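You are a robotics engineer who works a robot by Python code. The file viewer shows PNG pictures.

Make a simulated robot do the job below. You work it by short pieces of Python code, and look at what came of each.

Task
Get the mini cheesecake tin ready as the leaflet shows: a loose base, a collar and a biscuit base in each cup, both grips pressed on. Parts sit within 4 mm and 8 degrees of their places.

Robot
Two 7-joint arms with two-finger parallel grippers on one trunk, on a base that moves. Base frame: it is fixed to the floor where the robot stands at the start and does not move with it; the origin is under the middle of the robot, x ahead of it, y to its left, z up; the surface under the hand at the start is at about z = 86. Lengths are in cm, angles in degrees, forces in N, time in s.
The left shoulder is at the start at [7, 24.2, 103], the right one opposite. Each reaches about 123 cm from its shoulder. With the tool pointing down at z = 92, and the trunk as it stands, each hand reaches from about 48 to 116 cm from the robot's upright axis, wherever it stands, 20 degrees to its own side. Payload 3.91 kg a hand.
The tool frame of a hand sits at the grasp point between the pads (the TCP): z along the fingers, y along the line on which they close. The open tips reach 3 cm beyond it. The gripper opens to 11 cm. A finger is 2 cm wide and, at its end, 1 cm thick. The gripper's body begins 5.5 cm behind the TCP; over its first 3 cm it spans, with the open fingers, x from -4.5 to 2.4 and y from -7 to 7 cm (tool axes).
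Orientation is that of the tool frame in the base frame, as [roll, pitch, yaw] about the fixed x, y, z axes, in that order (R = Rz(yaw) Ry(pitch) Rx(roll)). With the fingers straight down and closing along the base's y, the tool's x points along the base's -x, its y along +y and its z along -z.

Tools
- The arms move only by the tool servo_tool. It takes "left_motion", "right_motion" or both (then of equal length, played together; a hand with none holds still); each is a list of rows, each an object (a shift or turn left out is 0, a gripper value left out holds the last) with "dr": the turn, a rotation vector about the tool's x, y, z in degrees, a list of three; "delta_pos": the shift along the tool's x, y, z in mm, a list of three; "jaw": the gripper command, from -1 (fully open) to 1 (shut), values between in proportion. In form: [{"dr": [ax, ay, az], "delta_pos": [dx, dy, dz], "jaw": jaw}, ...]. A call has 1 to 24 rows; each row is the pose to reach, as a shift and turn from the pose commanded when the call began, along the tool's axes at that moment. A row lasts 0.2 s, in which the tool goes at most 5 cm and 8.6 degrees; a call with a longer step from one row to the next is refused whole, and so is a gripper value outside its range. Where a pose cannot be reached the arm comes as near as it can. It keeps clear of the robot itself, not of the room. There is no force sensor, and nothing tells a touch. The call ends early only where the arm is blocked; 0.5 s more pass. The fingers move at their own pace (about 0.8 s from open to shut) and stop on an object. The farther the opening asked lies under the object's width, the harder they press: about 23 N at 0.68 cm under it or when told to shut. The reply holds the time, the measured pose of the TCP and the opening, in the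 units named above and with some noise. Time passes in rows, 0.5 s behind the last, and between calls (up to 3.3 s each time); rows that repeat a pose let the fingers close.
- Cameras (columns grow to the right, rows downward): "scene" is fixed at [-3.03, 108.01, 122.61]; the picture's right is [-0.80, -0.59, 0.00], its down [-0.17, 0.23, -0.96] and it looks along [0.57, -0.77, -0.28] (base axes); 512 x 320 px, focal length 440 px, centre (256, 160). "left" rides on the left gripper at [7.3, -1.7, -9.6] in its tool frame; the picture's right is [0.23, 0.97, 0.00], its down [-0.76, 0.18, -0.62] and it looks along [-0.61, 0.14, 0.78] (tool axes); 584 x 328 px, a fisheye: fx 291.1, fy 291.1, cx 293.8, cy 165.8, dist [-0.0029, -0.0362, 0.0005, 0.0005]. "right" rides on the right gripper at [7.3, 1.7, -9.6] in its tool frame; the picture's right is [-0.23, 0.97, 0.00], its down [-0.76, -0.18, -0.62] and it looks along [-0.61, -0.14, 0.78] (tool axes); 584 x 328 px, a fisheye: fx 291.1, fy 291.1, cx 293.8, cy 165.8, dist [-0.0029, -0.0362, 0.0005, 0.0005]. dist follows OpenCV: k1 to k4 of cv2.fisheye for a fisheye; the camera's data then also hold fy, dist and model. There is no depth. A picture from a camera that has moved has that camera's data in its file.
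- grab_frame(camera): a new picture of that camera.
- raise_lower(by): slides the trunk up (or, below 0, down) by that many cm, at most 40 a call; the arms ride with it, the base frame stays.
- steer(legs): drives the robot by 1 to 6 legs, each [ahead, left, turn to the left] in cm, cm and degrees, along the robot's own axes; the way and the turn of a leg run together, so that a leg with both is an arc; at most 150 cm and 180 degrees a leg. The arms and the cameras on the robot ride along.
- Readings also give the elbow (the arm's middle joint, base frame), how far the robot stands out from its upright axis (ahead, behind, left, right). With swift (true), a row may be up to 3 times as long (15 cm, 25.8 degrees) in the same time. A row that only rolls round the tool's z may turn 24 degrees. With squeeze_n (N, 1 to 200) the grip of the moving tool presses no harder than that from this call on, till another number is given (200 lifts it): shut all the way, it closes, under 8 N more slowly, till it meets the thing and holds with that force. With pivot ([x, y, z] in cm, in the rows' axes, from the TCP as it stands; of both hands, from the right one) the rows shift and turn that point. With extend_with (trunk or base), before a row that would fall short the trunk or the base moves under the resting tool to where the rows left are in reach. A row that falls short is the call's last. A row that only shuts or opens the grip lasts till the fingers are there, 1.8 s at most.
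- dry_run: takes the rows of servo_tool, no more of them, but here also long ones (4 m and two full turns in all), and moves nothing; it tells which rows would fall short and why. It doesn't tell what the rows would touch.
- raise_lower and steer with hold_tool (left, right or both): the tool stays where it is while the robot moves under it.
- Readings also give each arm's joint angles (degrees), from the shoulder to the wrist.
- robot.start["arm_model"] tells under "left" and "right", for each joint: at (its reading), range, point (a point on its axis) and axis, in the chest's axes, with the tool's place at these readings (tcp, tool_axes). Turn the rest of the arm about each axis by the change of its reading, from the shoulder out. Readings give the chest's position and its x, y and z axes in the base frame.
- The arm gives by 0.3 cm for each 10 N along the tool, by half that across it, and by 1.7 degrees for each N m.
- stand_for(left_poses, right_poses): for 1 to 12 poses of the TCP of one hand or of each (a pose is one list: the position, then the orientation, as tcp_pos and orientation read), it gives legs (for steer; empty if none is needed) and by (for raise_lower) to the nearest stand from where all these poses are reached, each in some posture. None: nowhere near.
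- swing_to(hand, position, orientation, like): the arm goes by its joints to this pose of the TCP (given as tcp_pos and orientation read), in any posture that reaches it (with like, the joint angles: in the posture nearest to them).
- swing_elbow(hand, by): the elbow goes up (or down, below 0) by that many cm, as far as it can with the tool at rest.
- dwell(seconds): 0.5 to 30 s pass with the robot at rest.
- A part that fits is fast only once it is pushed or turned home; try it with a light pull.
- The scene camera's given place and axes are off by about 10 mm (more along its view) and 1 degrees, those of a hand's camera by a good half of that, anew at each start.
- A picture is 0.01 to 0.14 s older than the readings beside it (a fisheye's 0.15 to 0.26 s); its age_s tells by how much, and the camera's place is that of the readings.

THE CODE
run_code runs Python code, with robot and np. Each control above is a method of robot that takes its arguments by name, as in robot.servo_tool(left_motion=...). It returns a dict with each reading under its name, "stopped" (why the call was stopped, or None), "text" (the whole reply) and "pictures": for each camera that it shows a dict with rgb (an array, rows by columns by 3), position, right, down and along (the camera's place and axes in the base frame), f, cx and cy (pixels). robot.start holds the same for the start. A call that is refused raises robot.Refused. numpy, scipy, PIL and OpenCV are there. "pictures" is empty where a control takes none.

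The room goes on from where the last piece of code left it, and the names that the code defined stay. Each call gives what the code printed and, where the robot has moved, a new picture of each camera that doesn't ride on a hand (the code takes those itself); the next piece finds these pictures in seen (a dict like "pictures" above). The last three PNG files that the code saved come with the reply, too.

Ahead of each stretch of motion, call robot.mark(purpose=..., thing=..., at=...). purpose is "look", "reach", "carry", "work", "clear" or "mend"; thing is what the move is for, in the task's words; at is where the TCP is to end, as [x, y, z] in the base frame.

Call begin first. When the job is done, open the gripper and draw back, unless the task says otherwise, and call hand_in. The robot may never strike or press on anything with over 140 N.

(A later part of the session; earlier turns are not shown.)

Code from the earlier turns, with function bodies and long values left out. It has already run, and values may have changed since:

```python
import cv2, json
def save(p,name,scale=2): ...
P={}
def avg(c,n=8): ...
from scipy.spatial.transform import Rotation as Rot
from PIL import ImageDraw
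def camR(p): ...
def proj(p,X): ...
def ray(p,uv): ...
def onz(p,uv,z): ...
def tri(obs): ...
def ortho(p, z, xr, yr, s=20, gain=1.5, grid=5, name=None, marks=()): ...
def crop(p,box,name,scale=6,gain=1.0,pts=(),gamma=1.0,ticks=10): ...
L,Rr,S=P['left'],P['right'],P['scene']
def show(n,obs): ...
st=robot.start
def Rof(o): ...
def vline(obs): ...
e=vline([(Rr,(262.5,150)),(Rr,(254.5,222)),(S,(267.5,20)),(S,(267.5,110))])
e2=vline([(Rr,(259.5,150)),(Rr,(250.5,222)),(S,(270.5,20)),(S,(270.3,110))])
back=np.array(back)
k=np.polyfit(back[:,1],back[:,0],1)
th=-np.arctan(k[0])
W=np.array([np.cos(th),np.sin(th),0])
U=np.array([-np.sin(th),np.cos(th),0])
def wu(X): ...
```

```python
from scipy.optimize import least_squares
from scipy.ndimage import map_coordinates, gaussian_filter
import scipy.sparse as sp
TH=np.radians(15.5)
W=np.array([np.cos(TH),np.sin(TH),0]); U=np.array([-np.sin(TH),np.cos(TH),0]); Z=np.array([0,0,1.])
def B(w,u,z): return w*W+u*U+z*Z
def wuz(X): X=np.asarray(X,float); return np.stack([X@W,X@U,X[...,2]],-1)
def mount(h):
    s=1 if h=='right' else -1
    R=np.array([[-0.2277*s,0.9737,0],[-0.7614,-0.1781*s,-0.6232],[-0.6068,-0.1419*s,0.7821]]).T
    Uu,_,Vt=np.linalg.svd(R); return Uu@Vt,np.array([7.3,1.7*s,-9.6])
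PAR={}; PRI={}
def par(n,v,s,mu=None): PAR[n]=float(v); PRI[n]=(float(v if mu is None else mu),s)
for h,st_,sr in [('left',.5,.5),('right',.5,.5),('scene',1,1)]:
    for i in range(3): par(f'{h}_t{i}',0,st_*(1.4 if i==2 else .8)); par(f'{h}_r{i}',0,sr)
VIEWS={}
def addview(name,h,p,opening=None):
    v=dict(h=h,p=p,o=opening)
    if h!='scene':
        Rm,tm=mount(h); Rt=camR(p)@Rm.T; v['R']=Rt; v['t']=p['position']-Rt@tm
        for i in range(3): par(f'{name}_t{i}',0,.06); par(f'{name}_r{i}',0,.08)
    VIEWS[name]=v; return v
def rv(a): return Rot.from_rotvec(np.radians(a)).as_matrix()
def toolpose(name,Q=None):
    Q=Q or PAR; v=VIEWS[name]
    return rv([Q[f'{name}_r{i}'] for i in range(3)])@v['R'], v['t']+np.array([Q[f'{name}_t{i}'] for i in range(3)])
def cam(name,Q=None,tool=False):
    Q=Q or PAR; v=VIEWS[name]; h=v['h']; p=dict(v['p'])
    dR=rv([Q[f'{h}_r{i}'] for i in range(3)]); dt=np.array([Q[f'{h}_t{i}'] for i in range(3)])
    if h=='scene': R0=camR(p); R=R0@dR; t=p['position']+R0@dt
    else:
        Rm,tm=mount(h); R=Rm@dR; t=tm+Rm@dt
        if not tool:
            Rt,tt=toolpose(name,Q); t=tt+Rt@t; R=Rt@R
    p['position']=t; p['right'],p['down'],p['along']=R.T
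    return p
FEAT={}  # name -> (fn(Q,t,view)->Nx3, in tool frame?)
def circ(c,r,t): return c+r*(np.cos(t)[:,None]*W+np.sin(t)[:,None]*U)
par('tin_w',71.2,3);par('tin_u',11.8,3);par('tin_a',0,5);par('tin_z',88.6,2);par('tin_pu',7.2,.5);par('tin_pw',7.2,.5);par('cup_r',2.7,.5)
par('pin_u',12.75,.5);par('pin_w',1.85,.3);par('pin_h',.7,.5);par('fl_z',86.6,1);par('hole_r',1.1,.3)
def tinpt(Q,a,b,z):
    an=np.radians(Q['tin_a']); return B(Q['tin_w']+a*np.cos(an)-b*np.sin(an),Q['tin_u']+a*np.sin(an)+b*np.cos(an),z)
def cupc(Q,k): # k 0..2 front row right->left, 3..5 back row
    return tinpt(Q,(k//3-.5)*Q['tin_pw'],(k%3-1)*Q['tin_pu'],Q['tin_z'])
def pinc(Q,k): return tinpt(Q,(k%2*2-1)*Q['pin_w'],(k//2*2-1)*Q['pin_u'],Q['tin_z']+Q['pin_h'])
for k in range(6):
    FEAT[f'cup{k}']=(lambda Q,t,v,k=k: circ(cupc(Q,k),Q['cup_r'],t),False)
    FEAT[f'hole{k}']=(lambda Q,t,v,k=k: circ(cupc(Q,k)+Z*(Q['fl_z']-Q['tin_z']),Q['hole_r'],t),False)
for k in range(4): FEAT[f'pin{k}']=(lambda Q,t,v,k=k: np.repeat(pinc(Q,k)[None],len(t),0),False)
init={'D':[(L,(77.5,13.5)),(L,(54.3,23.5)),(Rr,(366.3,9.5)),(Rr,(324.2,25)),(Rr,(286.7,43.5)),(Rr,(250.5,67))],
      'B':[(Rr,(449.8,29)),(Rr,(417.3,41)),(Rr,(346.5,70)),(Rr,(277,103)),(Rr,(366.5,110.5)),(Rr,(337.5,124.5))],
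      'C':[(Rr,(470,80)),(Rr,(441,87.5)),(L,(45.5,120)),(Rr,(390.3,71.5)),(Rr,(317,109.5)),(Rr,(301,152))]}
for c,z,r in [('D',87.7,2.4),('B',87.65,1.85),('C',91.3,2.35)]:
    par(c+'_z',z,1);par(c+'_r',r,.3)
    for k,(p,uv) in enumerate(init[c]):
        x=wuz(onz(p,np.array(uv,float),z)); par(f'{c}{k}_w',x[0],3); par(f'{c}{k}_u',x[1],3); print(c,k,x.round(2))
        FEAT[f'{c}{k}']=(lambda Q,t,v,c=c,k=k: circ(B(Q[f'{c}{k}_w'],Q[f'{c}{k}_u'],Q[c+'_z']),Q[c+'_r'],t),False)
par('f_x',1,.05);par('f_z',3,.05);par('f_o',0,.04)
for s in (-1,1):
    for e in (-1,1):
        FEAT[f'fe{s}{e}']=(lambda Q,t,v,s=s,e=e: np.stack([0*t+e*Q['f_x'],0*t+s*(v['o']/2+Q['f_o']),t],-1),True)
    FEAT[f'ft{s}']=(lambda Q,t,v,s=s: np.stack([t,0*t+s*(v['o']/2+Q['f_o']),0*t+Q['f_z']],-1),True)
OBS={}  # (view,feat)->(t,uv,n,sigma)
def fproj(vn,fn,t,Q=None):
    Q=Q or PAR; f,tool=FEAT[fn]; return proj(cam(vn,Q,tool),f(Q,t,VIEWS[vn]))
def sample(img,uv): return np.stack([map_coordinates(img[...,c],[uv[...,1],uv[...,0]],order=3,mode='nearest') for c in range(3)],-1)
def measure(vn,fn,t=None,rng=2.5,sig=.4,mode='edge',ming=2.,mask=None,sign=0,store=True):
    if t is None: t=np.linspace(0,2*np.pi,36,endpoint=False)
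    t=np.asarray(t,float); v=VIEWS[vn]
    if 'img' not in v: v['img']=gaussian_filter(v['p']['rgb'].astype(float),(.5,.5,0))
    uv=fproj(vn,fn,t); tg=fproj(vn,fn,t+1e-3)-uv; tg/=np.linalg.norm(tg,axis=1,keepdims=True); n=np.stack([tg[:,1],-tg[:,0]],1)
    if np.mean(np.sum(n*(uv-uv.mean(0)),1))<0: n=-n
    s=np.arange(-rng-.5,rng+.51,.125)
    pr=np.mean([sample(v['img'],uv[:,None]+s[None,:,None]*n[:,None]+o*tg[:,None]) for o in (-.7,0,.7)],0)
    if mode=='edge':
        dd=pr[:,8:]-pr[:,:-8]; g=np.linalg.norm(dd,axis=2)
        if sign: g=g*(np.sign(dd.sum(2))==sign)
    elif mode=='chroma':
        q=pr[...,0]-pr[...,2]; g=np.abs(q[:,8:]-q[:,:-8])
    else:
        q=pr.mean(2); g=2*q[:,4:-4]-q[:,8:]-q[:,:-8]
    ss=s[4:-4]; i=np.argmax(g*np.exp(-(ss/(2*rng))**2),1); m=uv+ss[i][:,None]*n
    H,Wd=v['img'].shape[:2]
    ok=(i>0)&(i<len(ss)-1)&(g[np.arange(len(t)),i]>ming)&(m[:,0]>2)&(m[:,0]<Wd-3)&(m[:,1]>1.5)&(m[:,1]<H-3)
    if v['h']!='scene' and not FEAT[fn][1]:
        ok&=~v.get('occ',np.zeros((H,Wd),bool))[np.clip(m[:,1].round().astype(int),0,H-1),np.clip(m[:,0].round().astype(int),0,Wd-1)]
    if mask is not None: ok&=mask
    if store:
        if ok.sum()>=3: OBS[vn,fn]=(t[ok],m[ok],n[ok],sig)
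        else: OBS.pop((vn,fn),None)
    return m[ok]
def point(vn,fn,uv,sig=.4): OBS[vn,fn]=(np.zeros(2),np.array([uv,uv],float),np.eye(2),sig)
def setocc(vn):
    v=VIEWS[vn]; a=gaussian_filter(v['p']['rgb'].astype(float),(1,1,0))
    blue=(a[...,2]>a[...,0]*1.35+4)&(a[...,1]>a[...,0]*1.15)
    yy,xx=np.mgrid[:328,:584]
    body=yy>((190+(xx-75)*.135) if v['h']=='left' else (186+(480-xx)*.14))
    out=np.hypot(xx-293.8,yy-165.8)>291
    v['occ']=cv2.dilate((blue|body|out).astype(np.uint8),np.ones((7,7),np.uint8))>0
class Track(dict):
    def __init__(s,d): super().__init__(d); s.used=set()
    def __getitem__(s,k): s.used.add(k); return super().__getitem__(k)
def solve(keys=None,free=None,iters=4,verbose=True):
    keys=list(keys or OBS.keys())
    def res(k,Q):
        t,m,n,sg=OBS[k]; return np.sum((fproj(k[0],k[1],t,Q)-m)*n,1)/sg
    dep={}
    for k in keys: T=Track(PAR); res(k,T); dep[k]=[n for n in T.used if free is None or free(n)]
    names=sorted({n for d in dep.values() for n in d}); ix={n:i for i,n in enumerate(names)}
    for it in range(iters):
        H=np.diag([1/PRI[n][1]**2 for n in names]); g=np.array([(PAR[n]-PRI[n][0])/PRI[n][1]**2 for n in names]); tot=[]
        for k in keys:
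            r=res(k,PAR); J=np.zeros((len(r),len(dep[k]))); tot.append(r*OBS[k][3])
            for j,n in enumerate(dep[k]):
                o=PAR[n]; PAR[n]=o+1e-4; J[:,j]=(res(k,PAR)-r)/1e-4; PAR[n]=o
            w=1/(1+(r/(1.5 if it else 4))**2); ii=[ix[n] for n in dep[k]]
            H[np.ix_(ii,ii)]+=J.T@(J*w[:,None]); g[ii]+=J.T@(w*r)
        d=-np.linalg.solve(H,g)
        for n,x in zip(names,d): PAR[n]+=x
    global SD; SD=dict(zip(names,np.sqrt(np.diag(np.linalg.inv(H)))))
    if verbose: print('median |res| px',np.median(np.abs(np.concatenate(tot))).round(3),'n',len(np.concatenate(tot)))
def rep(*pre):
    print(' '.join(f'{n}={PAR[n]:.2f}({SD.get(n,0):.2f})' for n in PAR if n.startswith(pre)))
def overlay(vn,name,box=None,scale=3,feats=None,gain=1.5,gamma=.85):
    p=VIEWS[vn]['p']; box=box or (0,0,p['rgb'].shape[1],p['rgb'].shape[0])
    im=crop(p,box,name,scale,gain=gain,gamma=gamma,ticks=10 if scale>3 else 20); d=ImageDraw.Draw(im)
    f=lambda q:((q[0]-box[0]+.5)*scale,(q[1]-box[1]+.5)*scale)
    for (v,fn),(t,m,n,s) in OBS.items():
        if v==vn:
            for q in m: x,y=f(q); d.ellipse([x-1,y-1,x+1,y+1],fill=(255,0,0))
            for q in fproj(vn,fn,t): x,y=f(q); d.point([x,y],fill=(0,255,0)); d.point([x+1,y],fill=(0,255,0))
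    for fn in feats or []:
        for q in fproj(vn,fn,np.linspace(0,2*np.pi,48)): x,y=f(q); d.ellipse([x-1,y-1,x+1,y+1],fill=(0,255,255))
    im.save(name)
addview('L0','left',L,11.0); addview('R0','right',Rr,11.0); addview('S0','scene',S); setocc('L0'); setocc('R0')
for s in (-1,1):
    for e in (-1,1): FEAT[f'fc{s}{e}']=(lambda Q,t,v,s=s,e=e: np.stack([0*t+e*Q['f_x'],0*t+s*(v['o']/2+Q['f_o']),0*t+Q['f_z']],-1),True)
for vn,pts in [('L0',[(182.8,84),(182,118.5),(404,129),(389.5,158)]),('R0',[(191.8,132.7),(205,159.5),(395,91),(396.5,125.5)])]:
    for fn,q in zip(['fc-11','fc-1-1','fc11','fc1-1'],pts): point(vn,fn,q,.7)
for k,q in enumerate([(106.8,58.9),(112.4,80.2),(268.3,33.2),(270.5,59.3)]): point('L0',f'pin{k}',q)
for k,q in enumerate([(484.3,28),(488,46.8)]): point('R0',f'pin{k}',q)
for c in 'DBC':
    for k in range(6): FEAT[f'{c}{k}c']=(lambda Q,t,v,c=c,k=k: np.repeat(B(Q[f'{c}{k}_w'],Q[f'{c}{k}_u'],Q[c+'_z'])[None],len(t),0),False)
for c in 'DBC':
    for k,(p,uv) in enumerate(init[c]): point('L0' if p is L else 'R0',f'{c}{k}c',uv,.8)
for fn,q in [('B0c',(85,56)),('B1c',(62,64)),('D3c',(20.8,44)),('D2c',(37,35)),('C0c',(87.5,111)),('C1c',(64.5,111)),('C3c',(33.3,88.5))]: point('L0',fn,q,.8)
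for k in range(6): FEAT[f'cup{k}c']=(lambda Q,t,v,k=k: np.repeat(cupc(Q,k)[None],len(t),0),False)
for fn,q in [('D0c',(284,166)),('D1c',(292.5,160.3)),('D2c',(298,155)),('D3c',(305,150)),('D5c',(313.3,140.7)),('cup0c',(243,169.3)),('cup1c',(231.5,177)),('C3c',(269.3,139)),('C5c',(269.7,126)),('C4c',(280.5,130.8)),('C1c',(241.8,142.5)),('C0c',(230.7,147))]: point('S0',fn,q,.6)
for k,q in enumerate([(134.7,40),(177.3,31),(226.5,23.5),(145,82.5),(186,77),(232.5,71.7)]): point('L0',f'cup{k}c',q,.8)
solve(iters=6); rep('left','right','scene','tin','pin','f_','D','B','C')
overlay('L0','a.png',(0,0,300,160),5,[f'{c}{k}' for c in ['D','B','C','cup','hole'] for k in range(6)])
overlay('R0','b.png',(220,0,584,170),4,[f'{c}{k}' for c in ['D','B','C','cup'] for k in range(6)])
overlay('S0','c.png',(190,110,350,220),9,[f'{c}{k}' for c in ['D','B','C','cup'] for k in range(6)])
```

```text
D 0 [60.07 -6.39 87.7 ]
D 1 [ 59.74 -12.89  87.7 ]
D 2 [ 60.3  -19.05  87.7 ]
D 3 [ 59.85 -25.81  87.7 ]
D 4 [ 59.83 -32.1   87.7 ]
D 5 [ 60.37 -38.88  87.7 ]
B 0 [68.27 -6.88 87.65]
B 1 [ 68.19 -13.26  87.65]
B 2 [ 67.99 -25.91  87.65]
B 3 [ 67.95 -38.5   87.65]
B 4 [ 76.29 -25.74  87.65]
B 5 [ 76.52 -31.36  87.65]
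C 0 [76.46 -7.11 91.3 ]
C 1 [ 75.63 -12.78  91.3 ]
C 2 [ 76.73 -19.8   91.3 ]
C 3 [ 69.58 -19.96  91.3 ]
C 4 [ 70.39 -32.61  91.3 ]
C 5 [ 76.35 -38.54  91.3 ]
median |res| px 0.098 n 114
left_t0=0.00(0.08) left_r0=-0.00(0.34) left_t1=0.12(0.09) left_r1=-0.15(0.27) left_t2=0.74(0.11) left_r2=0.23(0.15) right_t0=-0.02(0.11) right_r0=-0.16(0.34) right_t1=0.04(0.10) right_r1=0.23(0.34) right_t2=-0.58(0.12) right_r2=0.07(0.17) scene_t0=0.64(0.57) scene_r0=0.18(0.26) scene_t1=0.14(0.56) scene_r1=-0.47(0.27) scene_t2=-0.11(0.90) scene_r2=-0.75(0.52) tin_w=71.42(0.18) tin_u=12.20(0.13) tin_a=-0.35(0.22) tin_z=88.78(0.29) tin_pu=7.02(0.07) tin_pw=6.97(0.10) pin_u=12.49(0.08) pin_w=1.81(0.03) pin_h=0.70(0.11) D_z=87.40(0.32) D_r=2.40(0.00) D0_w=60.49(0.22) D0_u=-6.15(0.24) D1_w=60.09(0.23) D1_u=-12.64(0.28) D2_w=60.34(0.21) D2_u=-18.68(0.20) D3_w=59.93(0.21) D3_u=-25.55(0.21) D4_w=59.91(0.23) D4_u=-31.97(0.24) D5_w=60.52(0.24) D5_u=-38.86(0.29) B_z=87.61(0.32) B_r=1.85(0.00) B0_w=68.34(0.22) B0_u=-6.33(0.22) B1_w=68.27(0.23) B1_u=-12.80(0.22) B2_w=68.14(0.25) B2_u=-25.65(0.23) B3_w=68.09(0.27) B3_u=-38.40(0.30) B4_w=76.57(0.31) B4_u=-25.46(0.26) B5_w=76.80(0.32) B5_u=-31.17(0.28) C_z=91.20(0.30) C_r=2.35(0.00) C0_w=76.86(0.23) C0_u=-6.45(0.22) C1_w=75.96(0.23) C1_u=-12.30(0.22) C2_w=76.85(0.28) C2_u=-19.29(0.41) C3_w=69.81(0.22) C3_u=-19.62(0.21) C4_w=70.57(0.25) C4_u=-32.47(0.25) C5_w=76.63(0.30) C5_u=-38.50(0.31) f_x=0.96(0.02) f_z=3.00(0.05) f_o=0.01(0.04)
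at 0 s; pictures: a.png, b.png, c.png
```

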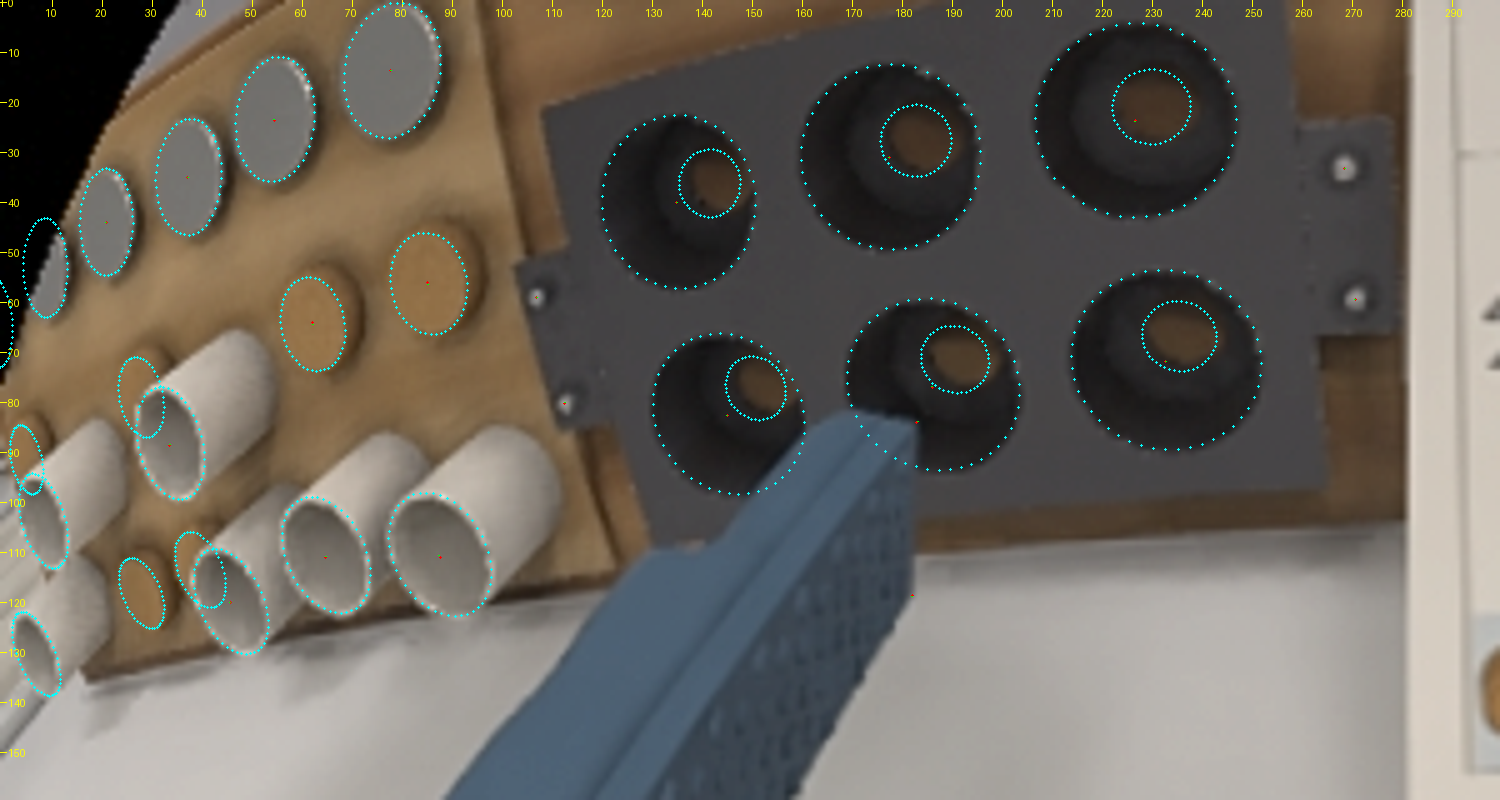

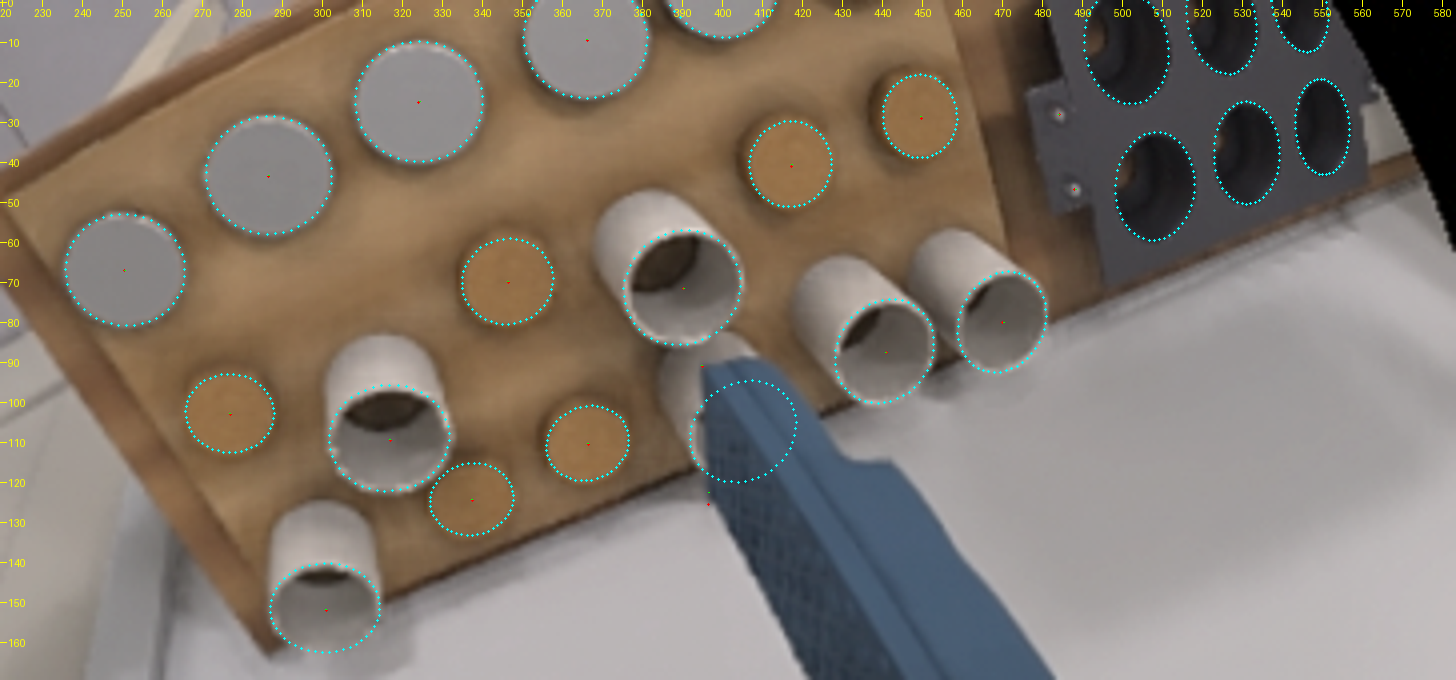

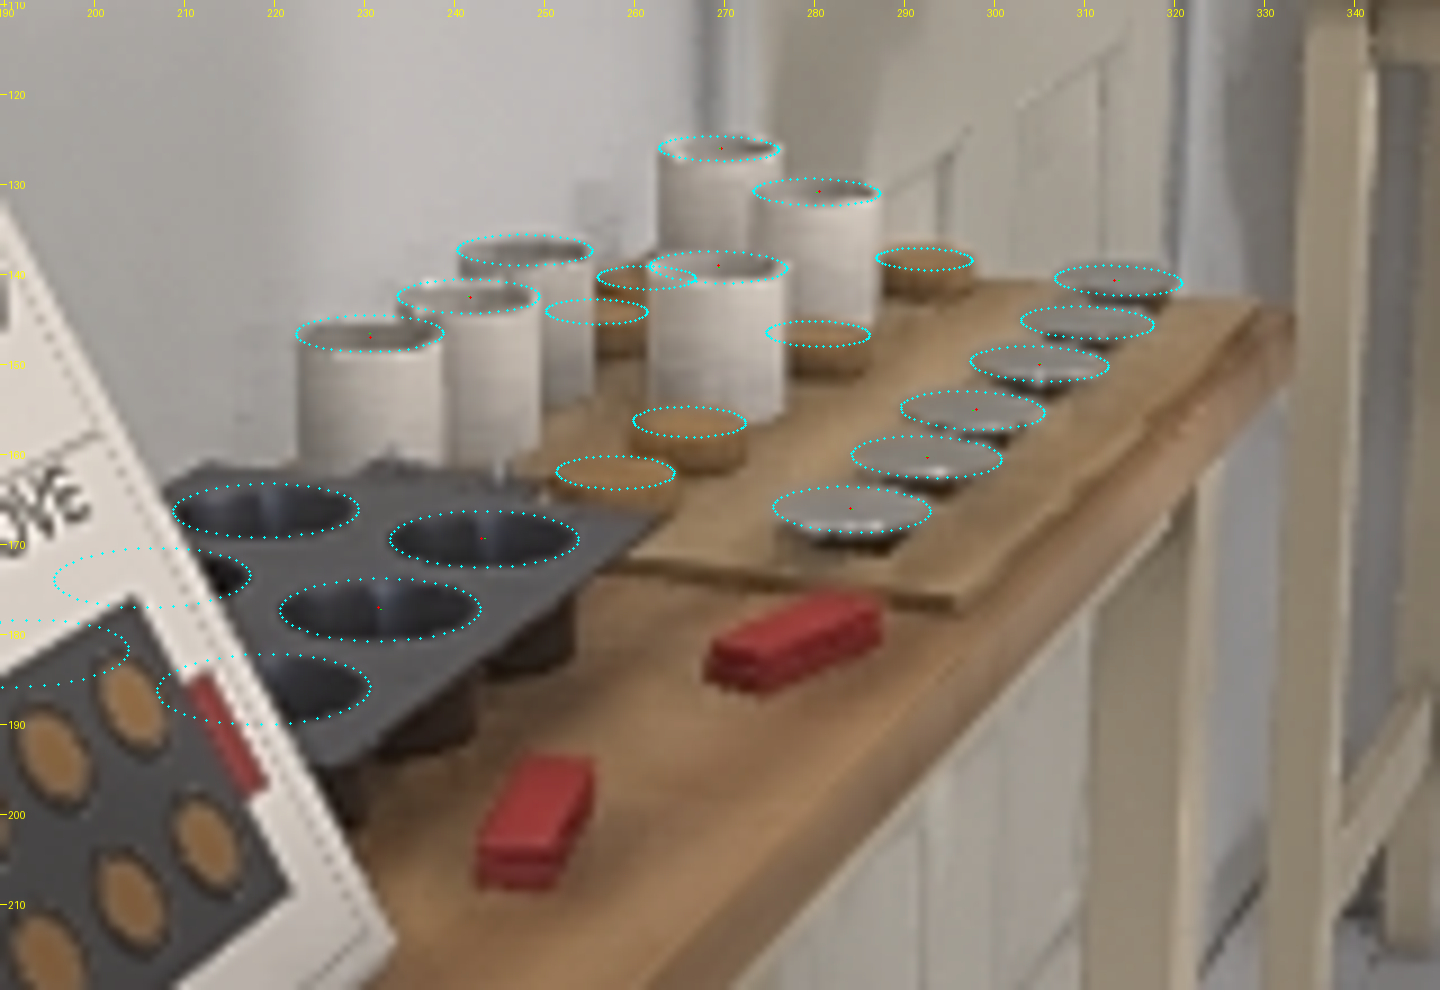

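```python
def fingers(vn,rng=2.5):
    for s in (-1,1):
        measure(vn,f'fe{s}-1',np.linspace(-2.5,2.6,14),rng=rng,sig=.7,mode='chroma')
        measure(vn,f'fe{s}1',np.linspace(-2.5,2.6,14),rng=rng,sig=.7)
        measure(vn,f'ft{s}',np.linspace(-.75,.75,7),rng=rng,sig=.6,mode='chroma')
PAR['fl_z']=86.0
for it in range(2):
    for vn in ['L0','R0']:
        fingers(vn)
        for k in range(6):
            measure(vn,f'cup{k}',rng=1.5,sig=.5)
            if vn=='L0': measure(vn,f'hole{k}',np.linspace(0,2*np.pi,16,endpoint=False),rng=2,sig=.8,mode='chroma')
            if vn=='R0' or k<4: measure(vn,f'D{k}',rng=1.5,sig=.7,mode='chroma')
            if not(vn=='R0' and k==2) and not(vn=='L0' and k>3): measure(vn,f'C{k}',rng=1.5,sig=.7,mode='ridge')
    solve(); rep('left','right','scene','tin','pin','f_','D_','B_','C_','cup','fl','hole')
overlay('L0','a.png',(0,0,500,260),3); overlay('R0','b.png',(110,0,584,260),3)

from scipy.spatial.transform import Slerp
def ori(phi=0,tilt=0):
    a=np.radians(tilt); x0=-W; x=x0*np.cos(a)-Z*np.sin(a); z=-Z*np.cos(a)-x0*np.sin(a)
    return rv([0,0,phi])@np.stack([x,U,z],1)
def jaw(o): return float(np.clip(1-2*o/11,-1,1))
CMD={h:[Rof([180,0,180]),np.array(st[h+'_tcp_pos'],float)] for h in ['left','right']}
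for h,vn in [('left','L0'),('right','R0')]:
    print(h,VIEWS[vn]['t'].round(2),st[h+'_tcp_pos'],Rot.from_matrix(VIEWS[vn]['R']@CMD[h][0].T).as_rotvec(degrees=True).round(2))
    CMD[h][1]=(VIEWS[vn]['t']+CMD[h][1])/2
def tipof(pose): return pose[1]+3*pose[0][:,2]
def path(start,pts,R1=None,vmax=4.2,acc=1.6,rad=4,rot=(0,1),wmax=7.5,n=None):
    """rows (R,tcp) moving the fingertip centre from pose start through pts, corners rounded"""
    R0=start[0]; R1=R0 if R1 is None else R1
    Pp=[tipof(start)]+[np.asarray(q,float) for q in pts]; C=[Pp[0]]
    for i in range(1,len(Pp)-1):
        a,b,c=Pp[i-1:i+2]; la,lc=np.linalg.norm(a-b),np.linalg.norm(c-b)
        ra=min(rad,la*(.7 if i==1 else .5)); rc=min(rad,lc*(.7 if i==len(Pp)-2 else .5))
        q0=b+(a-b)/la*ra; q2=b+(c-b)/lc*rc
        C+=[(1-s)**2*q0+2*s*(1-s)*b+s*s*q2 for s in np.linspace(0,1,12)]
    C=np.array(C+[Pp[-1]]); d=np.r_[0,np.cumsum(np.linalg.norm(np.diff(C,axis=0),axis=1))]; Lg=d[-1]
    dR=Rot.from_matrix(R1@R0.T).as_rotvec(degrees=True)
    for N in range(n or 2,60):
        k=np.arange(N)+.5; v=np.minimum(np.minimum(k,N-k)*acc,vmax)
        if v.sum()<Lg: continue
        f=np.cumsum(v)/v.sum(); pos=np.stack([np.interp(f*Lg,d,C[:,j]) for j in range(3)],1)
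        g=np.clip((f-rot[0])/(rot[1]-rot[0]),0,1)
        Rs=[rv(dR*x)@R0 for x in g]; T=np.array([q-3*R[:,2] for q,R in zip(pos,Rs)])
        if np.max(np.diff(np.r_[0,g]))*np.linalg.norm(dR)<=wmax and np.max(np.linalg.norm(np.diff(np.vstack([start[1],T]),axis=0),axis=1))<4.9: break
    return [[R,t,None] for R,t in zip(Rs,T)]
def torows(h,poses):
    R0,t0=CMD[h]; out=[]
    for R,t,j in poses:
        r={'dr':Rot.from_matrix(R0.T@R).as_rotvec(degrees=True).tolist(),'delta_pos':(10*R0.T@(t-t0)).tolist()}
        if j is not None: r['jaw']=j
        out.append(r)
    return out
LOG=[]; LAST={}
def run(left=None,right=None,dry=False,**kw):
    a={}; n=max(len(left or []),len(right or []))
    for h,ps in [('left',left),('right',right)]:
        if ps: a[h+'_motion']=torows(h,ps+[[ps[-1][0],ps[-1][1],None]]*(n-len(ps)))
    if dry: r=robot.dry_run(**a); print(r['text']); return r
    r=robot.servo_tool(**a,**kw)
    for h,ps in [('left',left),('right',right)]:
        if ps:
            CMD[h]=[ps[-1][0],ps[-1][1]]
            e=np.array(r[h+'_tcp_pos'])-CMD[h][1]; er=Rot.from_matrix(Rof(r[h+'_orientation'])@CMD[h][0].T).as_rotvec(degrees=True)
            print(h,'rows',n,'tip',wuz(tipof(CMD[h])).round(2),'err',wuz(e).round(2),wuz(er).round(2),'open',r[h+'_opening'],'q',r[h+'_joint angles'],'elbow',r[h+'_elbow'])
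            LOG.append((h,CMD[h],r))
    if r['stopped']: print('STOPPED',r['stopped'],r['text'])
    LAST.update(r); return r
def obj(n): return B(PAR[n+'_w'],PAR[n+'_u'],PAR[n[0]+'_z'])
pr=path(CMD['right'],[obj('D0')+Z*9],ori(40)); pl=path(CMD['left'],[B(46,29,108)],n=len(pr))
print(len(pr),len(pl)); run(pl,pr,dry=True)
X=onz(cam('S0'),np.array([247.,46]),100); c=cam('S0'); d=ray(c,(250,46)); print('switch',wuz(c['position']+d*(81-c['position']@W)/(d@W)))
```

```text
median |res| px 0.126 n 1203
left_t0=0.02(0.03) left_r0=-0.28(0.13) left_t1=0.04(0.04) left_r1=-0.18(0.12) left_t2=0.72(0.10) left_r2=0.15(0.07) right_t0=-0.11(0.03) right_r0=-0.43(0.16) right_t1=-0.02(0.05) right_r1=0.51(0.12) right_t2=-0.63(0.11) right_r2=0.20(0.07) scene_t0=0.73(0.50) scene_r0=0.21(0.22) scene_t1=0.01(0.49) scene_r1=-0.58(0.23) scene_t2=0.09(0.79) scene_r2=-0.38(0.38) tin_w=71.53(0.10) tin_u=12.23(0.06) tin_a=-0.27(0.11) tin_z=89.07(0.16) tin_pu=7.01(0.02) tin_pw=6.99(0.02) cup_r=2.70(0.01) pin_u=12.45(0.04) pin_w=1.81(0.03) pin_h=0.59(0.05) fl_z=86.02(0.17) hole_r=1.09(0.01) D_z=87.49(0.17) D_r=2.44(0.01) B_z=87.78(0.21) B_r=1.85(0.00) C_z=91.42(0.16) C_r=2.32(0.01) f_x=0.95(0.01) f_z=3.00(0.05) f_o=0.01(0.04)
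median |res| px 0.128 n 1202
left_t0=0.02(0.03) left_r0=-0.34(0.13) left_t1=0.03(0.04) left_r1=-0.19(0.13) left_t2=0.71(0.10) left_r2=0.14(0.07) right_t0=-0.12(0.03) right_r0=-0.46(0.15) right_t1=-0.02(0.05) right_r1=0.52(0.12) right_t2=-0.63(0.11) right_r2=0.21(0.07) scene_t0=0.75(0.50) scene_r0=0.22(0.22) scene_t1=0.01(0.49) scene_r1=-0.60(0.23) scene_t2=0.11(0.80) scene_r2=-0.30(0.38) tin_w=71.55(0.10) tin_u=12.22(0.06) tin_a=-0.27(0.11) tin_z=89.10(0.16) tin_pu=7.01(0.02) tin_pw=7.00(0.02) cup_r=2.71(0.01) pin_u=12.44(0.04) pin_w=1.81(0.03) pin_h=0.58(0.05) fl_z=86.02(0.17) hole_r=1.08(0.02) D_z=87.49(0.17) D_r=2.45(0.01) B_z=87.80(0.21) B_r=1.85(0.00) C_z=91.44(0.16) C_r=2.32(0.01) f_x=0.95(0.01) f_z=3.00(0.05) f_o=0.01(0.04)
left [ 58.66  45.35 117.66] [58.55, 45.26, 117.83] [-0.11 -0.01 -0.01]
right [ 62.89 -13.06 121.52] [62.68, -12.94, 121.52] [-0.01 -0.   -0.02]
11 11
every row is in reach
switch [ 81.         -30.95595385 118.77454172]
at 0 s; pictures: scene, a.png, b.png
```

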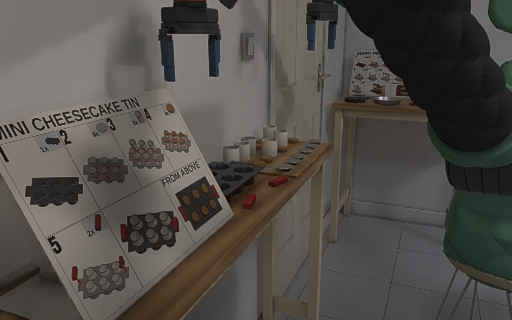

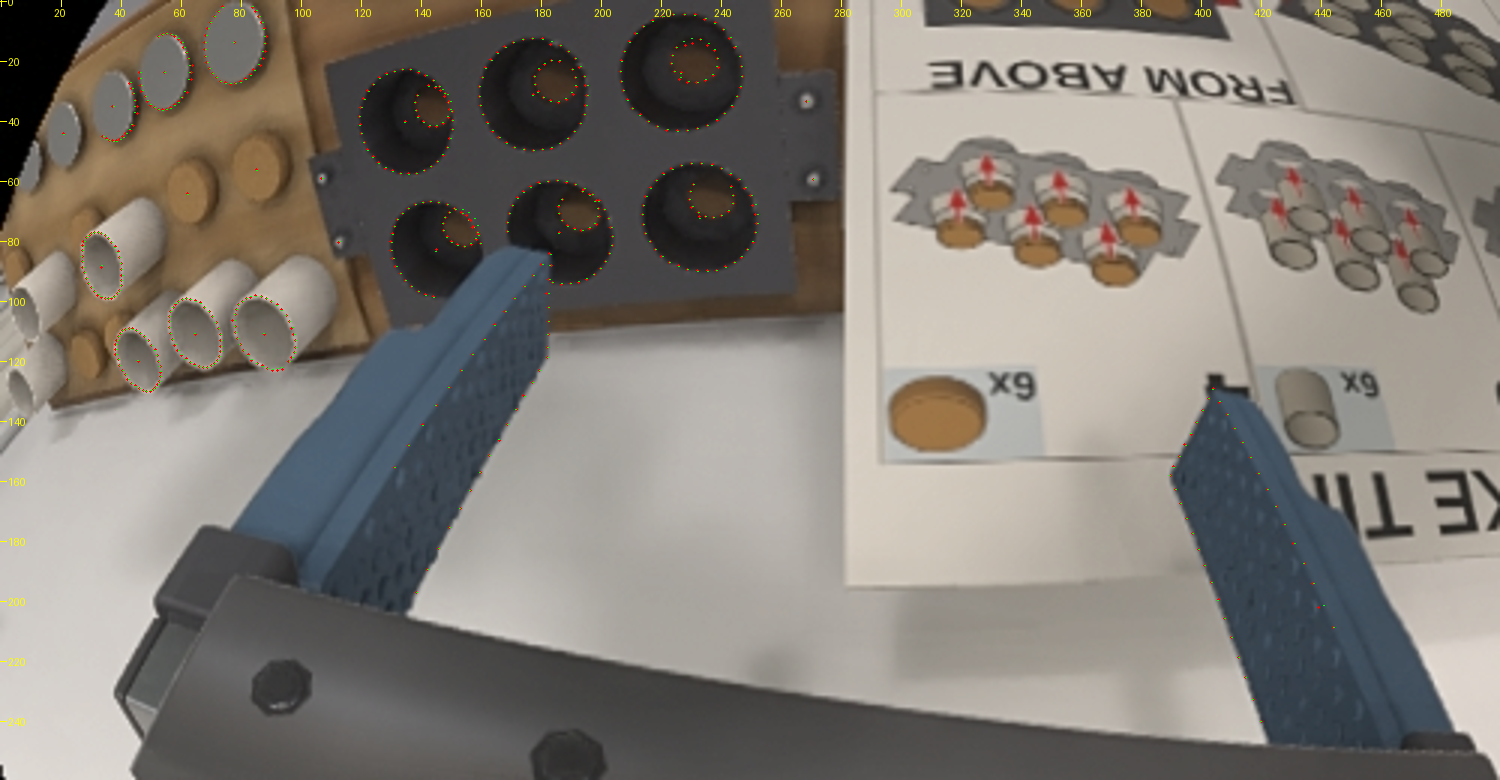

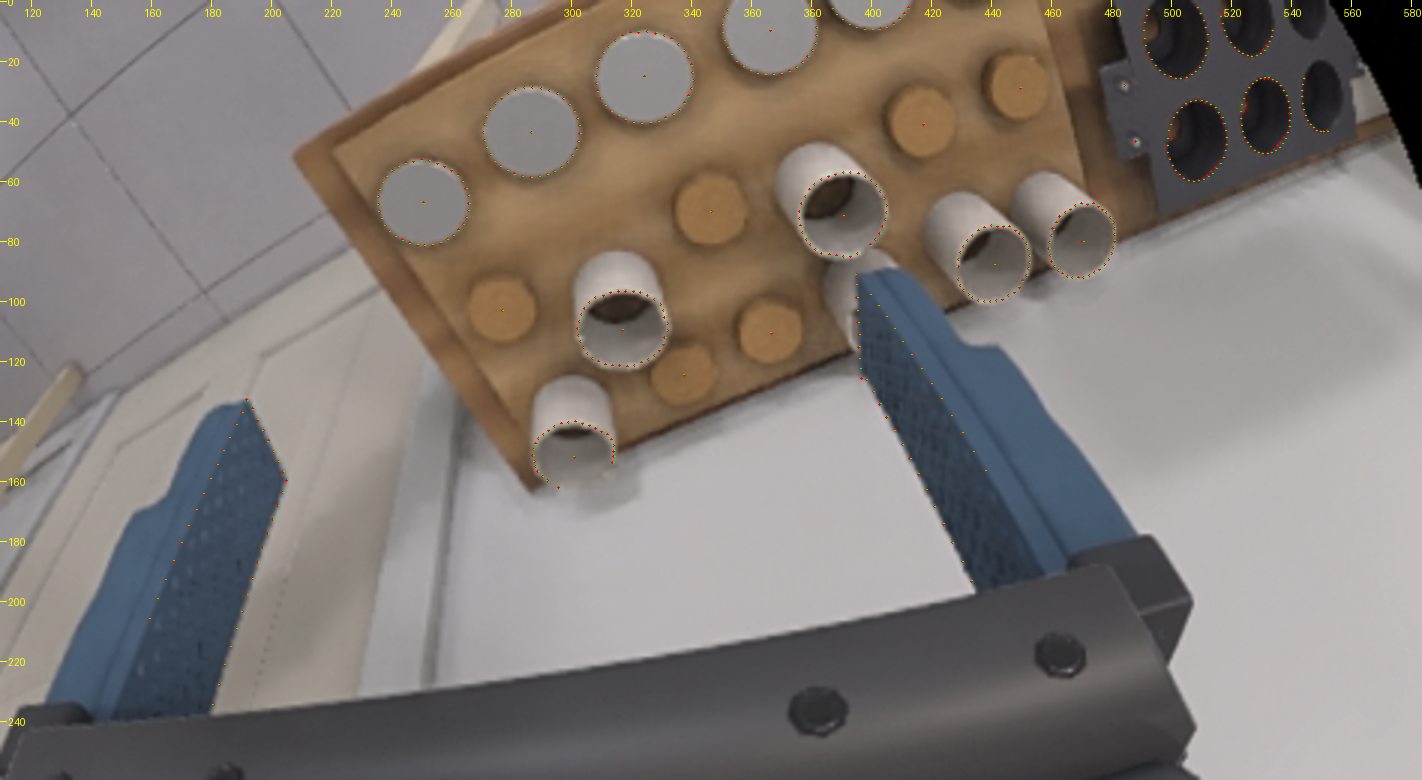

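```python
def setjaw(ps,o,i=0):
    for q in ps[i:]: q[2]=jaw(o)
    return ps
NV=[0]
def look(h,n=4):
    NV[0]+=1; vn=f'{h[0].upper()}{NV[0]}'; p=avg(h,n)
    v=addview(vn,h,p,LAST.get(h+'_opening',11.0)); setocc(vn); v['cmd']=CMD[h]
    print(vn,'cam-tool minus cmd',wuz(v['t']-CMD[h][1]).round(2),wuz(Rot.from_matrix(v['R']@CMD[h][0].T).as_rotvec(degrees=True)).round(2),'minus reading',wuz(v['t']-LAST[h+'_tcp_pos']).round(2))
    return vn
tgt=obj('D0')
pr=setjaw(path(CMD['right'],[tgt+Z*12-U*1.5,tgt+Z*6],ori(-40)),6.0); pl=path(CMD['left'],[B(46,29,108)],n=len(pr))
robot.mark(purpose='reach',thing='loose base',at=(tgt+Z*2.6).tolist())
run(pl,pr)
a=look('right'); b=look('left')
allf=[f'{c}{k}' for c in ['D','B','C','cup'] for k in range(6)]
overlay(a,'a.png',feats=allf); overlay(b,'b.png',feats=allf)
```

```text
left rows 11 tip [ 46.  29. 108.] err [-0.19 -0.16  0.18] [-0.07  0.12  0.  ] open 10.98 q [26.6, 106.2, 10.6, 140.2, 128.8, -100.9, 51.7] elbow [3.01, 76.03, 118.64]
right rows 11 tip [60.67 -6.23 93.49] err [-0.18 -0.06  0.07] [ 0.05  0.22 -0.2 ] open 5.98 q [105.8, 21.1, -91.8, 112.9, -75.0, 87.7, -64.1] elbow [56.86, -40.25, 116.9]
R1 cam-tool minus cmd [-0.04 -0.31  0.26] [ 0.03  0.21 -0.15] minus reading [ 0.15 -0.25  0.18]
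L2 cam-tool minus cmd [-0.19 -0.11  0.13] [ 0.01  0.03 -0.03] minus reading [ 0.    0.06 -0.05]
at 3 s; pictures: scene, a.png, b.png
```

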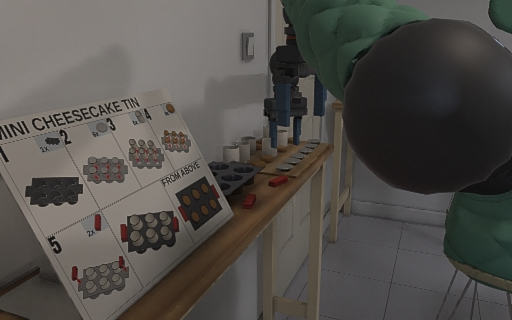

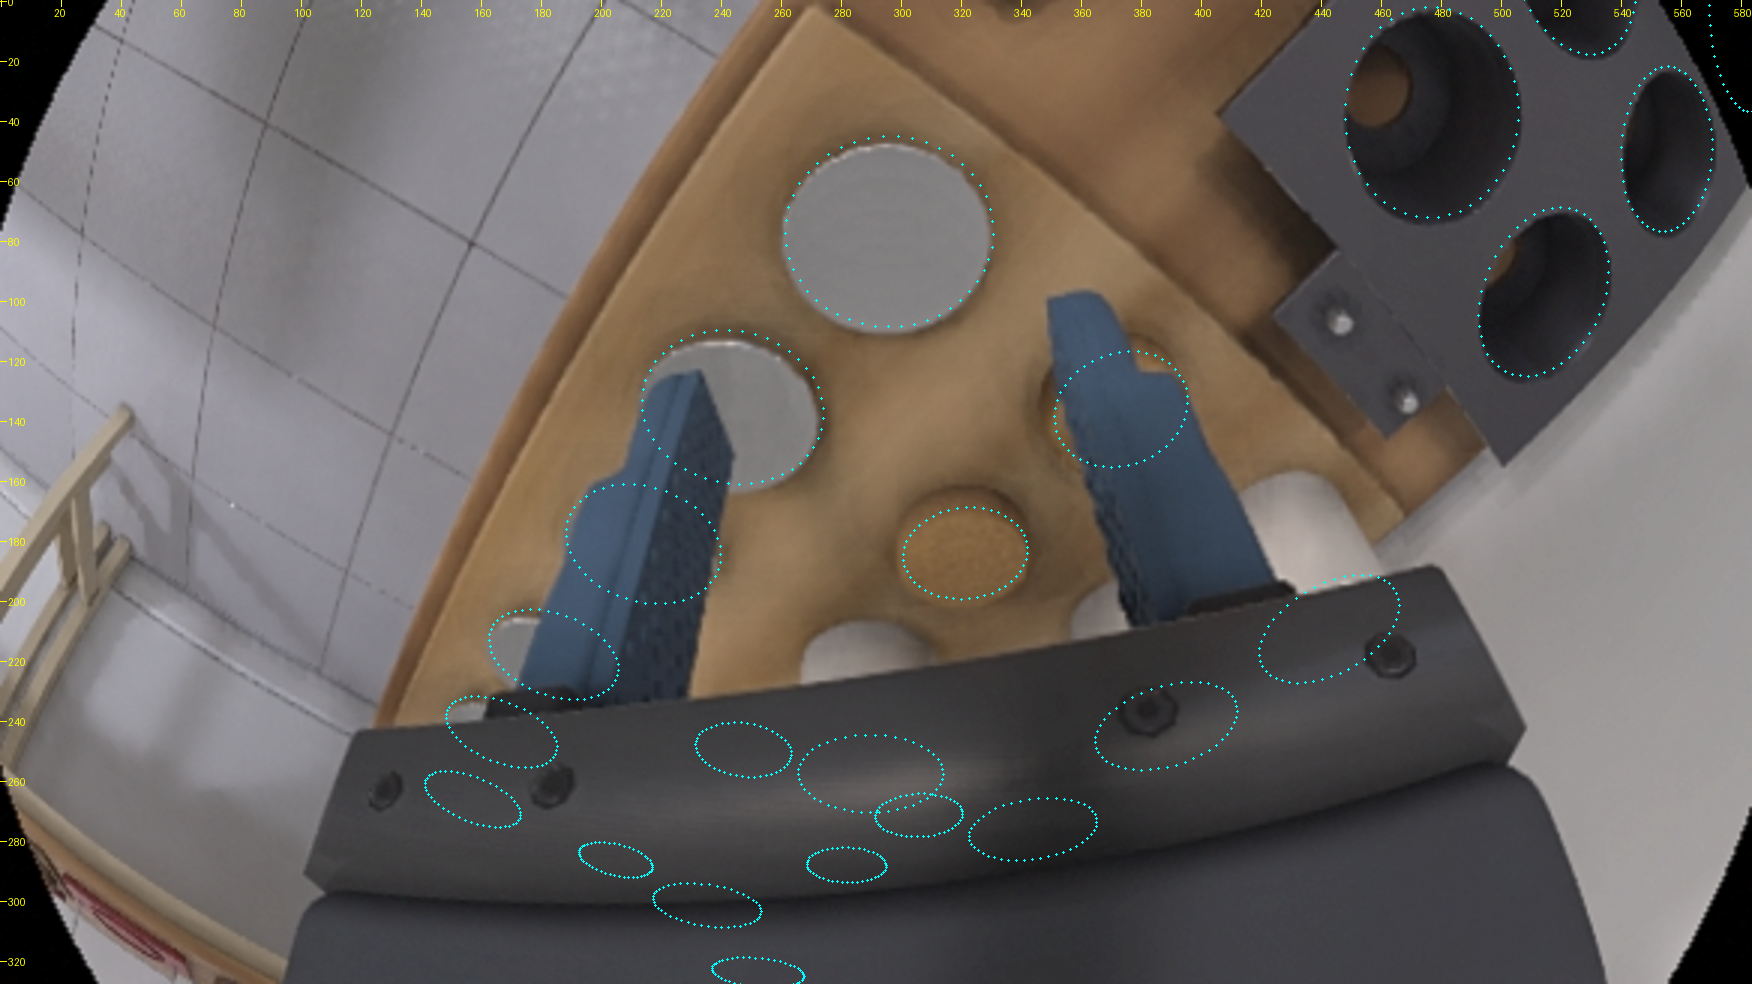

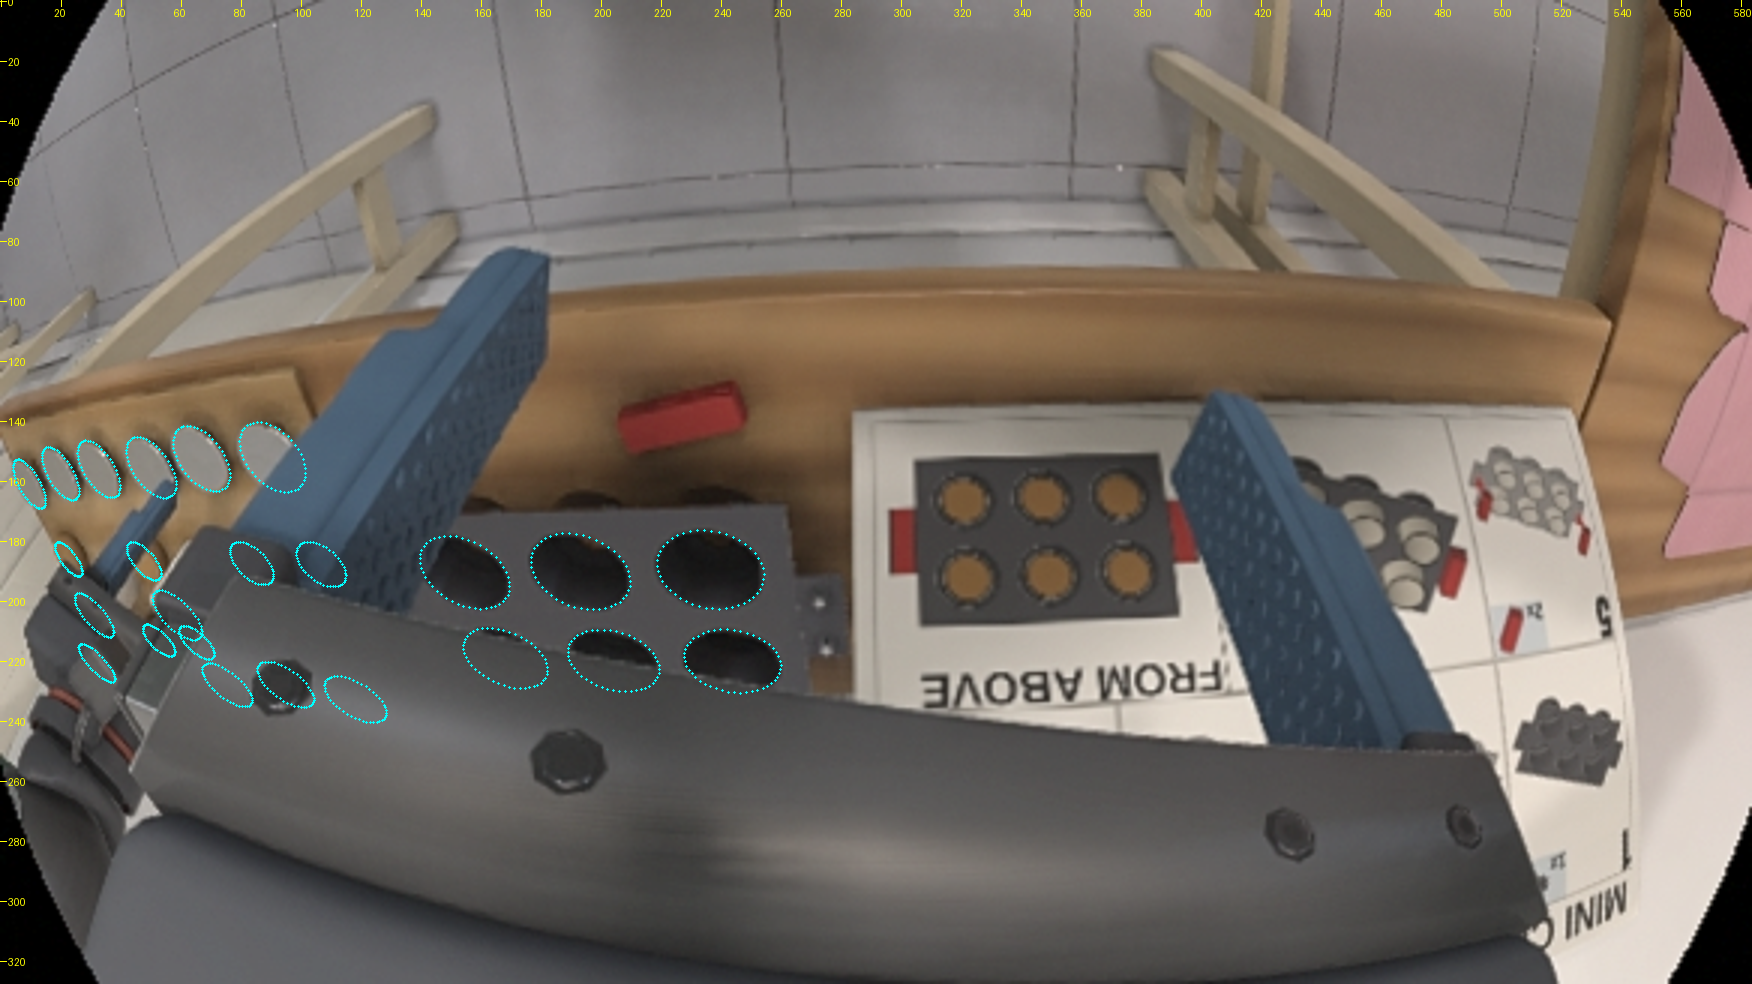

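```python
print(LAST['pictures'].keys()); print(LAST['text'])
for n in PRI:
    if n[0] in 'LR' and '_t' in n: PRI[n]=(0,.1)
    if n[0] in 'LR' and '_r' in n: PRI[n]=(0,.08)
fingers(a,3); fingers(b)
for it,rng in enumerate([4,1.5,1.5]):
    for k in (0,1): measure(a,f'D{k}',rng=rng,mode='chroma',sig=.5)
    for k in (0,1,3,4): measure(a,f'cup{k}',rng=rng,sig=.5)
    for k in (0,1,2,5): measure(b,f'cup{k}',rng=min(rng,2),sig=.5)
    for k in range(3): measure(b,f'D{k}',rng=1.5,mode='chroma',sig=.7)
    point(a,'pin0',(446.3,107.2),.7); point(a,'pin1',(469,133.5),.7)
    solve(); fingers(a)
rep('left','right','scene','tin','pin','f_','D','B_','C_','cup','fl','hole'); rep('L','R')
overlay(a,'a.png',(190,0,584,200),4)
crop(VIEWS[a]['p'],(200,35,340,170),'b.png',9,gain=1.4)
S1=avg('scene'); crop(S1,(220,40,360,200),'c.png',8,gain=1.7)
```

```text
dict_keys([])
time_s: 3.5
left_tcp_pos: [36.44, 40.03, 111.18]
left_orientation: [-179.9, -0.1, 180.0]
left_opening: 10.98
left_joint angles: [26.6, 106.2, 10.6, 140.2, 128.8, -100.9, 51.7]
left_elbow: [3.01, 76.03, 118.64]
right_tcp_pos: [59.96, 10.11, 96.56]
right_orientation: [-179.9, -0.2, 155.3]
right_opening: 5.98
right_joint angles: [105.8, 21.1, -91.8, 112.9, -75.0, 87.7, -64.1]
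right_elbow: [56.86, -40.25, 116.9]
left joints allow a turn about the tool's z of: [230.0, -150.0]
right joints allow a turn about the tool's z of: [280.0, -110.0]
trunk travel left (down, up): [-47.5, 46.5]
robot x, y, heading: [0.33, -0.21, -0.2]
stands out: [67.8, 27.0, 85.9, 46.9]
chest position: [0.6, 0.34, 103.0]
chest axes: [[1.0, 0.0, -0.0065], [0.0, 1.0, -0.0033], [0.0065, 0.0033, 1.0]]
median |res| px 0.135 n 1670
median |res| px 0.133 n 1666
median |res| px 0.132 n 1667
left_t0=0.03(0.03) left_r0=-0.43(0.10) left_t1=0.02(0.04) left_r1=-0.22(0.10) left_t2=0.61(0.05) left_r2=0.16(0.05) right_t0=-0.09(0.02) right_r0=-0.53(0.12) right_t1=-0.03(0.04) right_r1=0.44(0.08) right_t2=-0.74(0.06) right_r2=0.29(0.06) scene_t0=0.72(0.50) scene_r0=0.26(0.22) scene_t1=-0.10(0.48) scene_r1=-0.56(0.23) scene_t2=0.16(0.79) scene_r2=-0.22(0.37) tin_w=71.52(0.08) tin_u=12.18(0.06) tin_a=-0.32(0.09) tin_z=89.30(0.11) tin_pu=6.99(0.02) tin_pw=6.99(0.02) cup_r=2.71(0.01) pin_u=12.42(0.04) pin_w=1.81(0.02) pin_h=0.56(0.04) fl_z=86.24(0.12) hole_r=1.08(0.01) D_z=87.69(0.11) D_r=2.44(0.01) D0_w=60.64(0.07) D0_u=-6.24(0.07) D1_w=60.22(0.07) D1_u=-12.73(0.08) D2_w=60.48(0.08) D2_u=-18.58(0.08) D3_w=60.12(0.08) D3_u=-25.49(0.09) D4_w=60.07(0.09) D4_u=-31.89(0.10) D5_w=60.63(0.10) D5_u=-38.80(0.12) B_z=88.01(0.17) B_r=1.85(0.00) C_z=91.65(0.11) C_r=2.32(0.01) f_x=0.96(0.00) f_z=3.00(0.05) f_o=0.05(0.01)
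L0_t0=0.03(0.07) L0_r0=-0.03(0.06) L0_t1=-0.05(0.07) L0_r1=0.02(0.07) L0_t2=0.05(0.07) L0_r2=-0.03(0.06) R0_t0=-0.04(0.08) R0_r0=0.02(0.06) R0_t1=-0.02(0.08) R0_r1=0.00(0.08) R0_t2=0.07(0.08) R0_r2=0.02(0.06) R1_t0=-0.03(0.06) R1_r0=-0.02(0.07) R1_t1=0.06(0.06) R1_r1=-0.01(0.07) R1_t2=-0.11(0.07) R1_r2=0.02(0.06) L2_t0=0.04(0.08) L2_r0=0.03(0.07) L2_t1=0.01(0.07) L2_r1=-0.01(0.07) L2_t2=-0.01(0.07) L2_r2=0.01(0.06)
at 3 s; pictures: a.png, b.png, c.png
```

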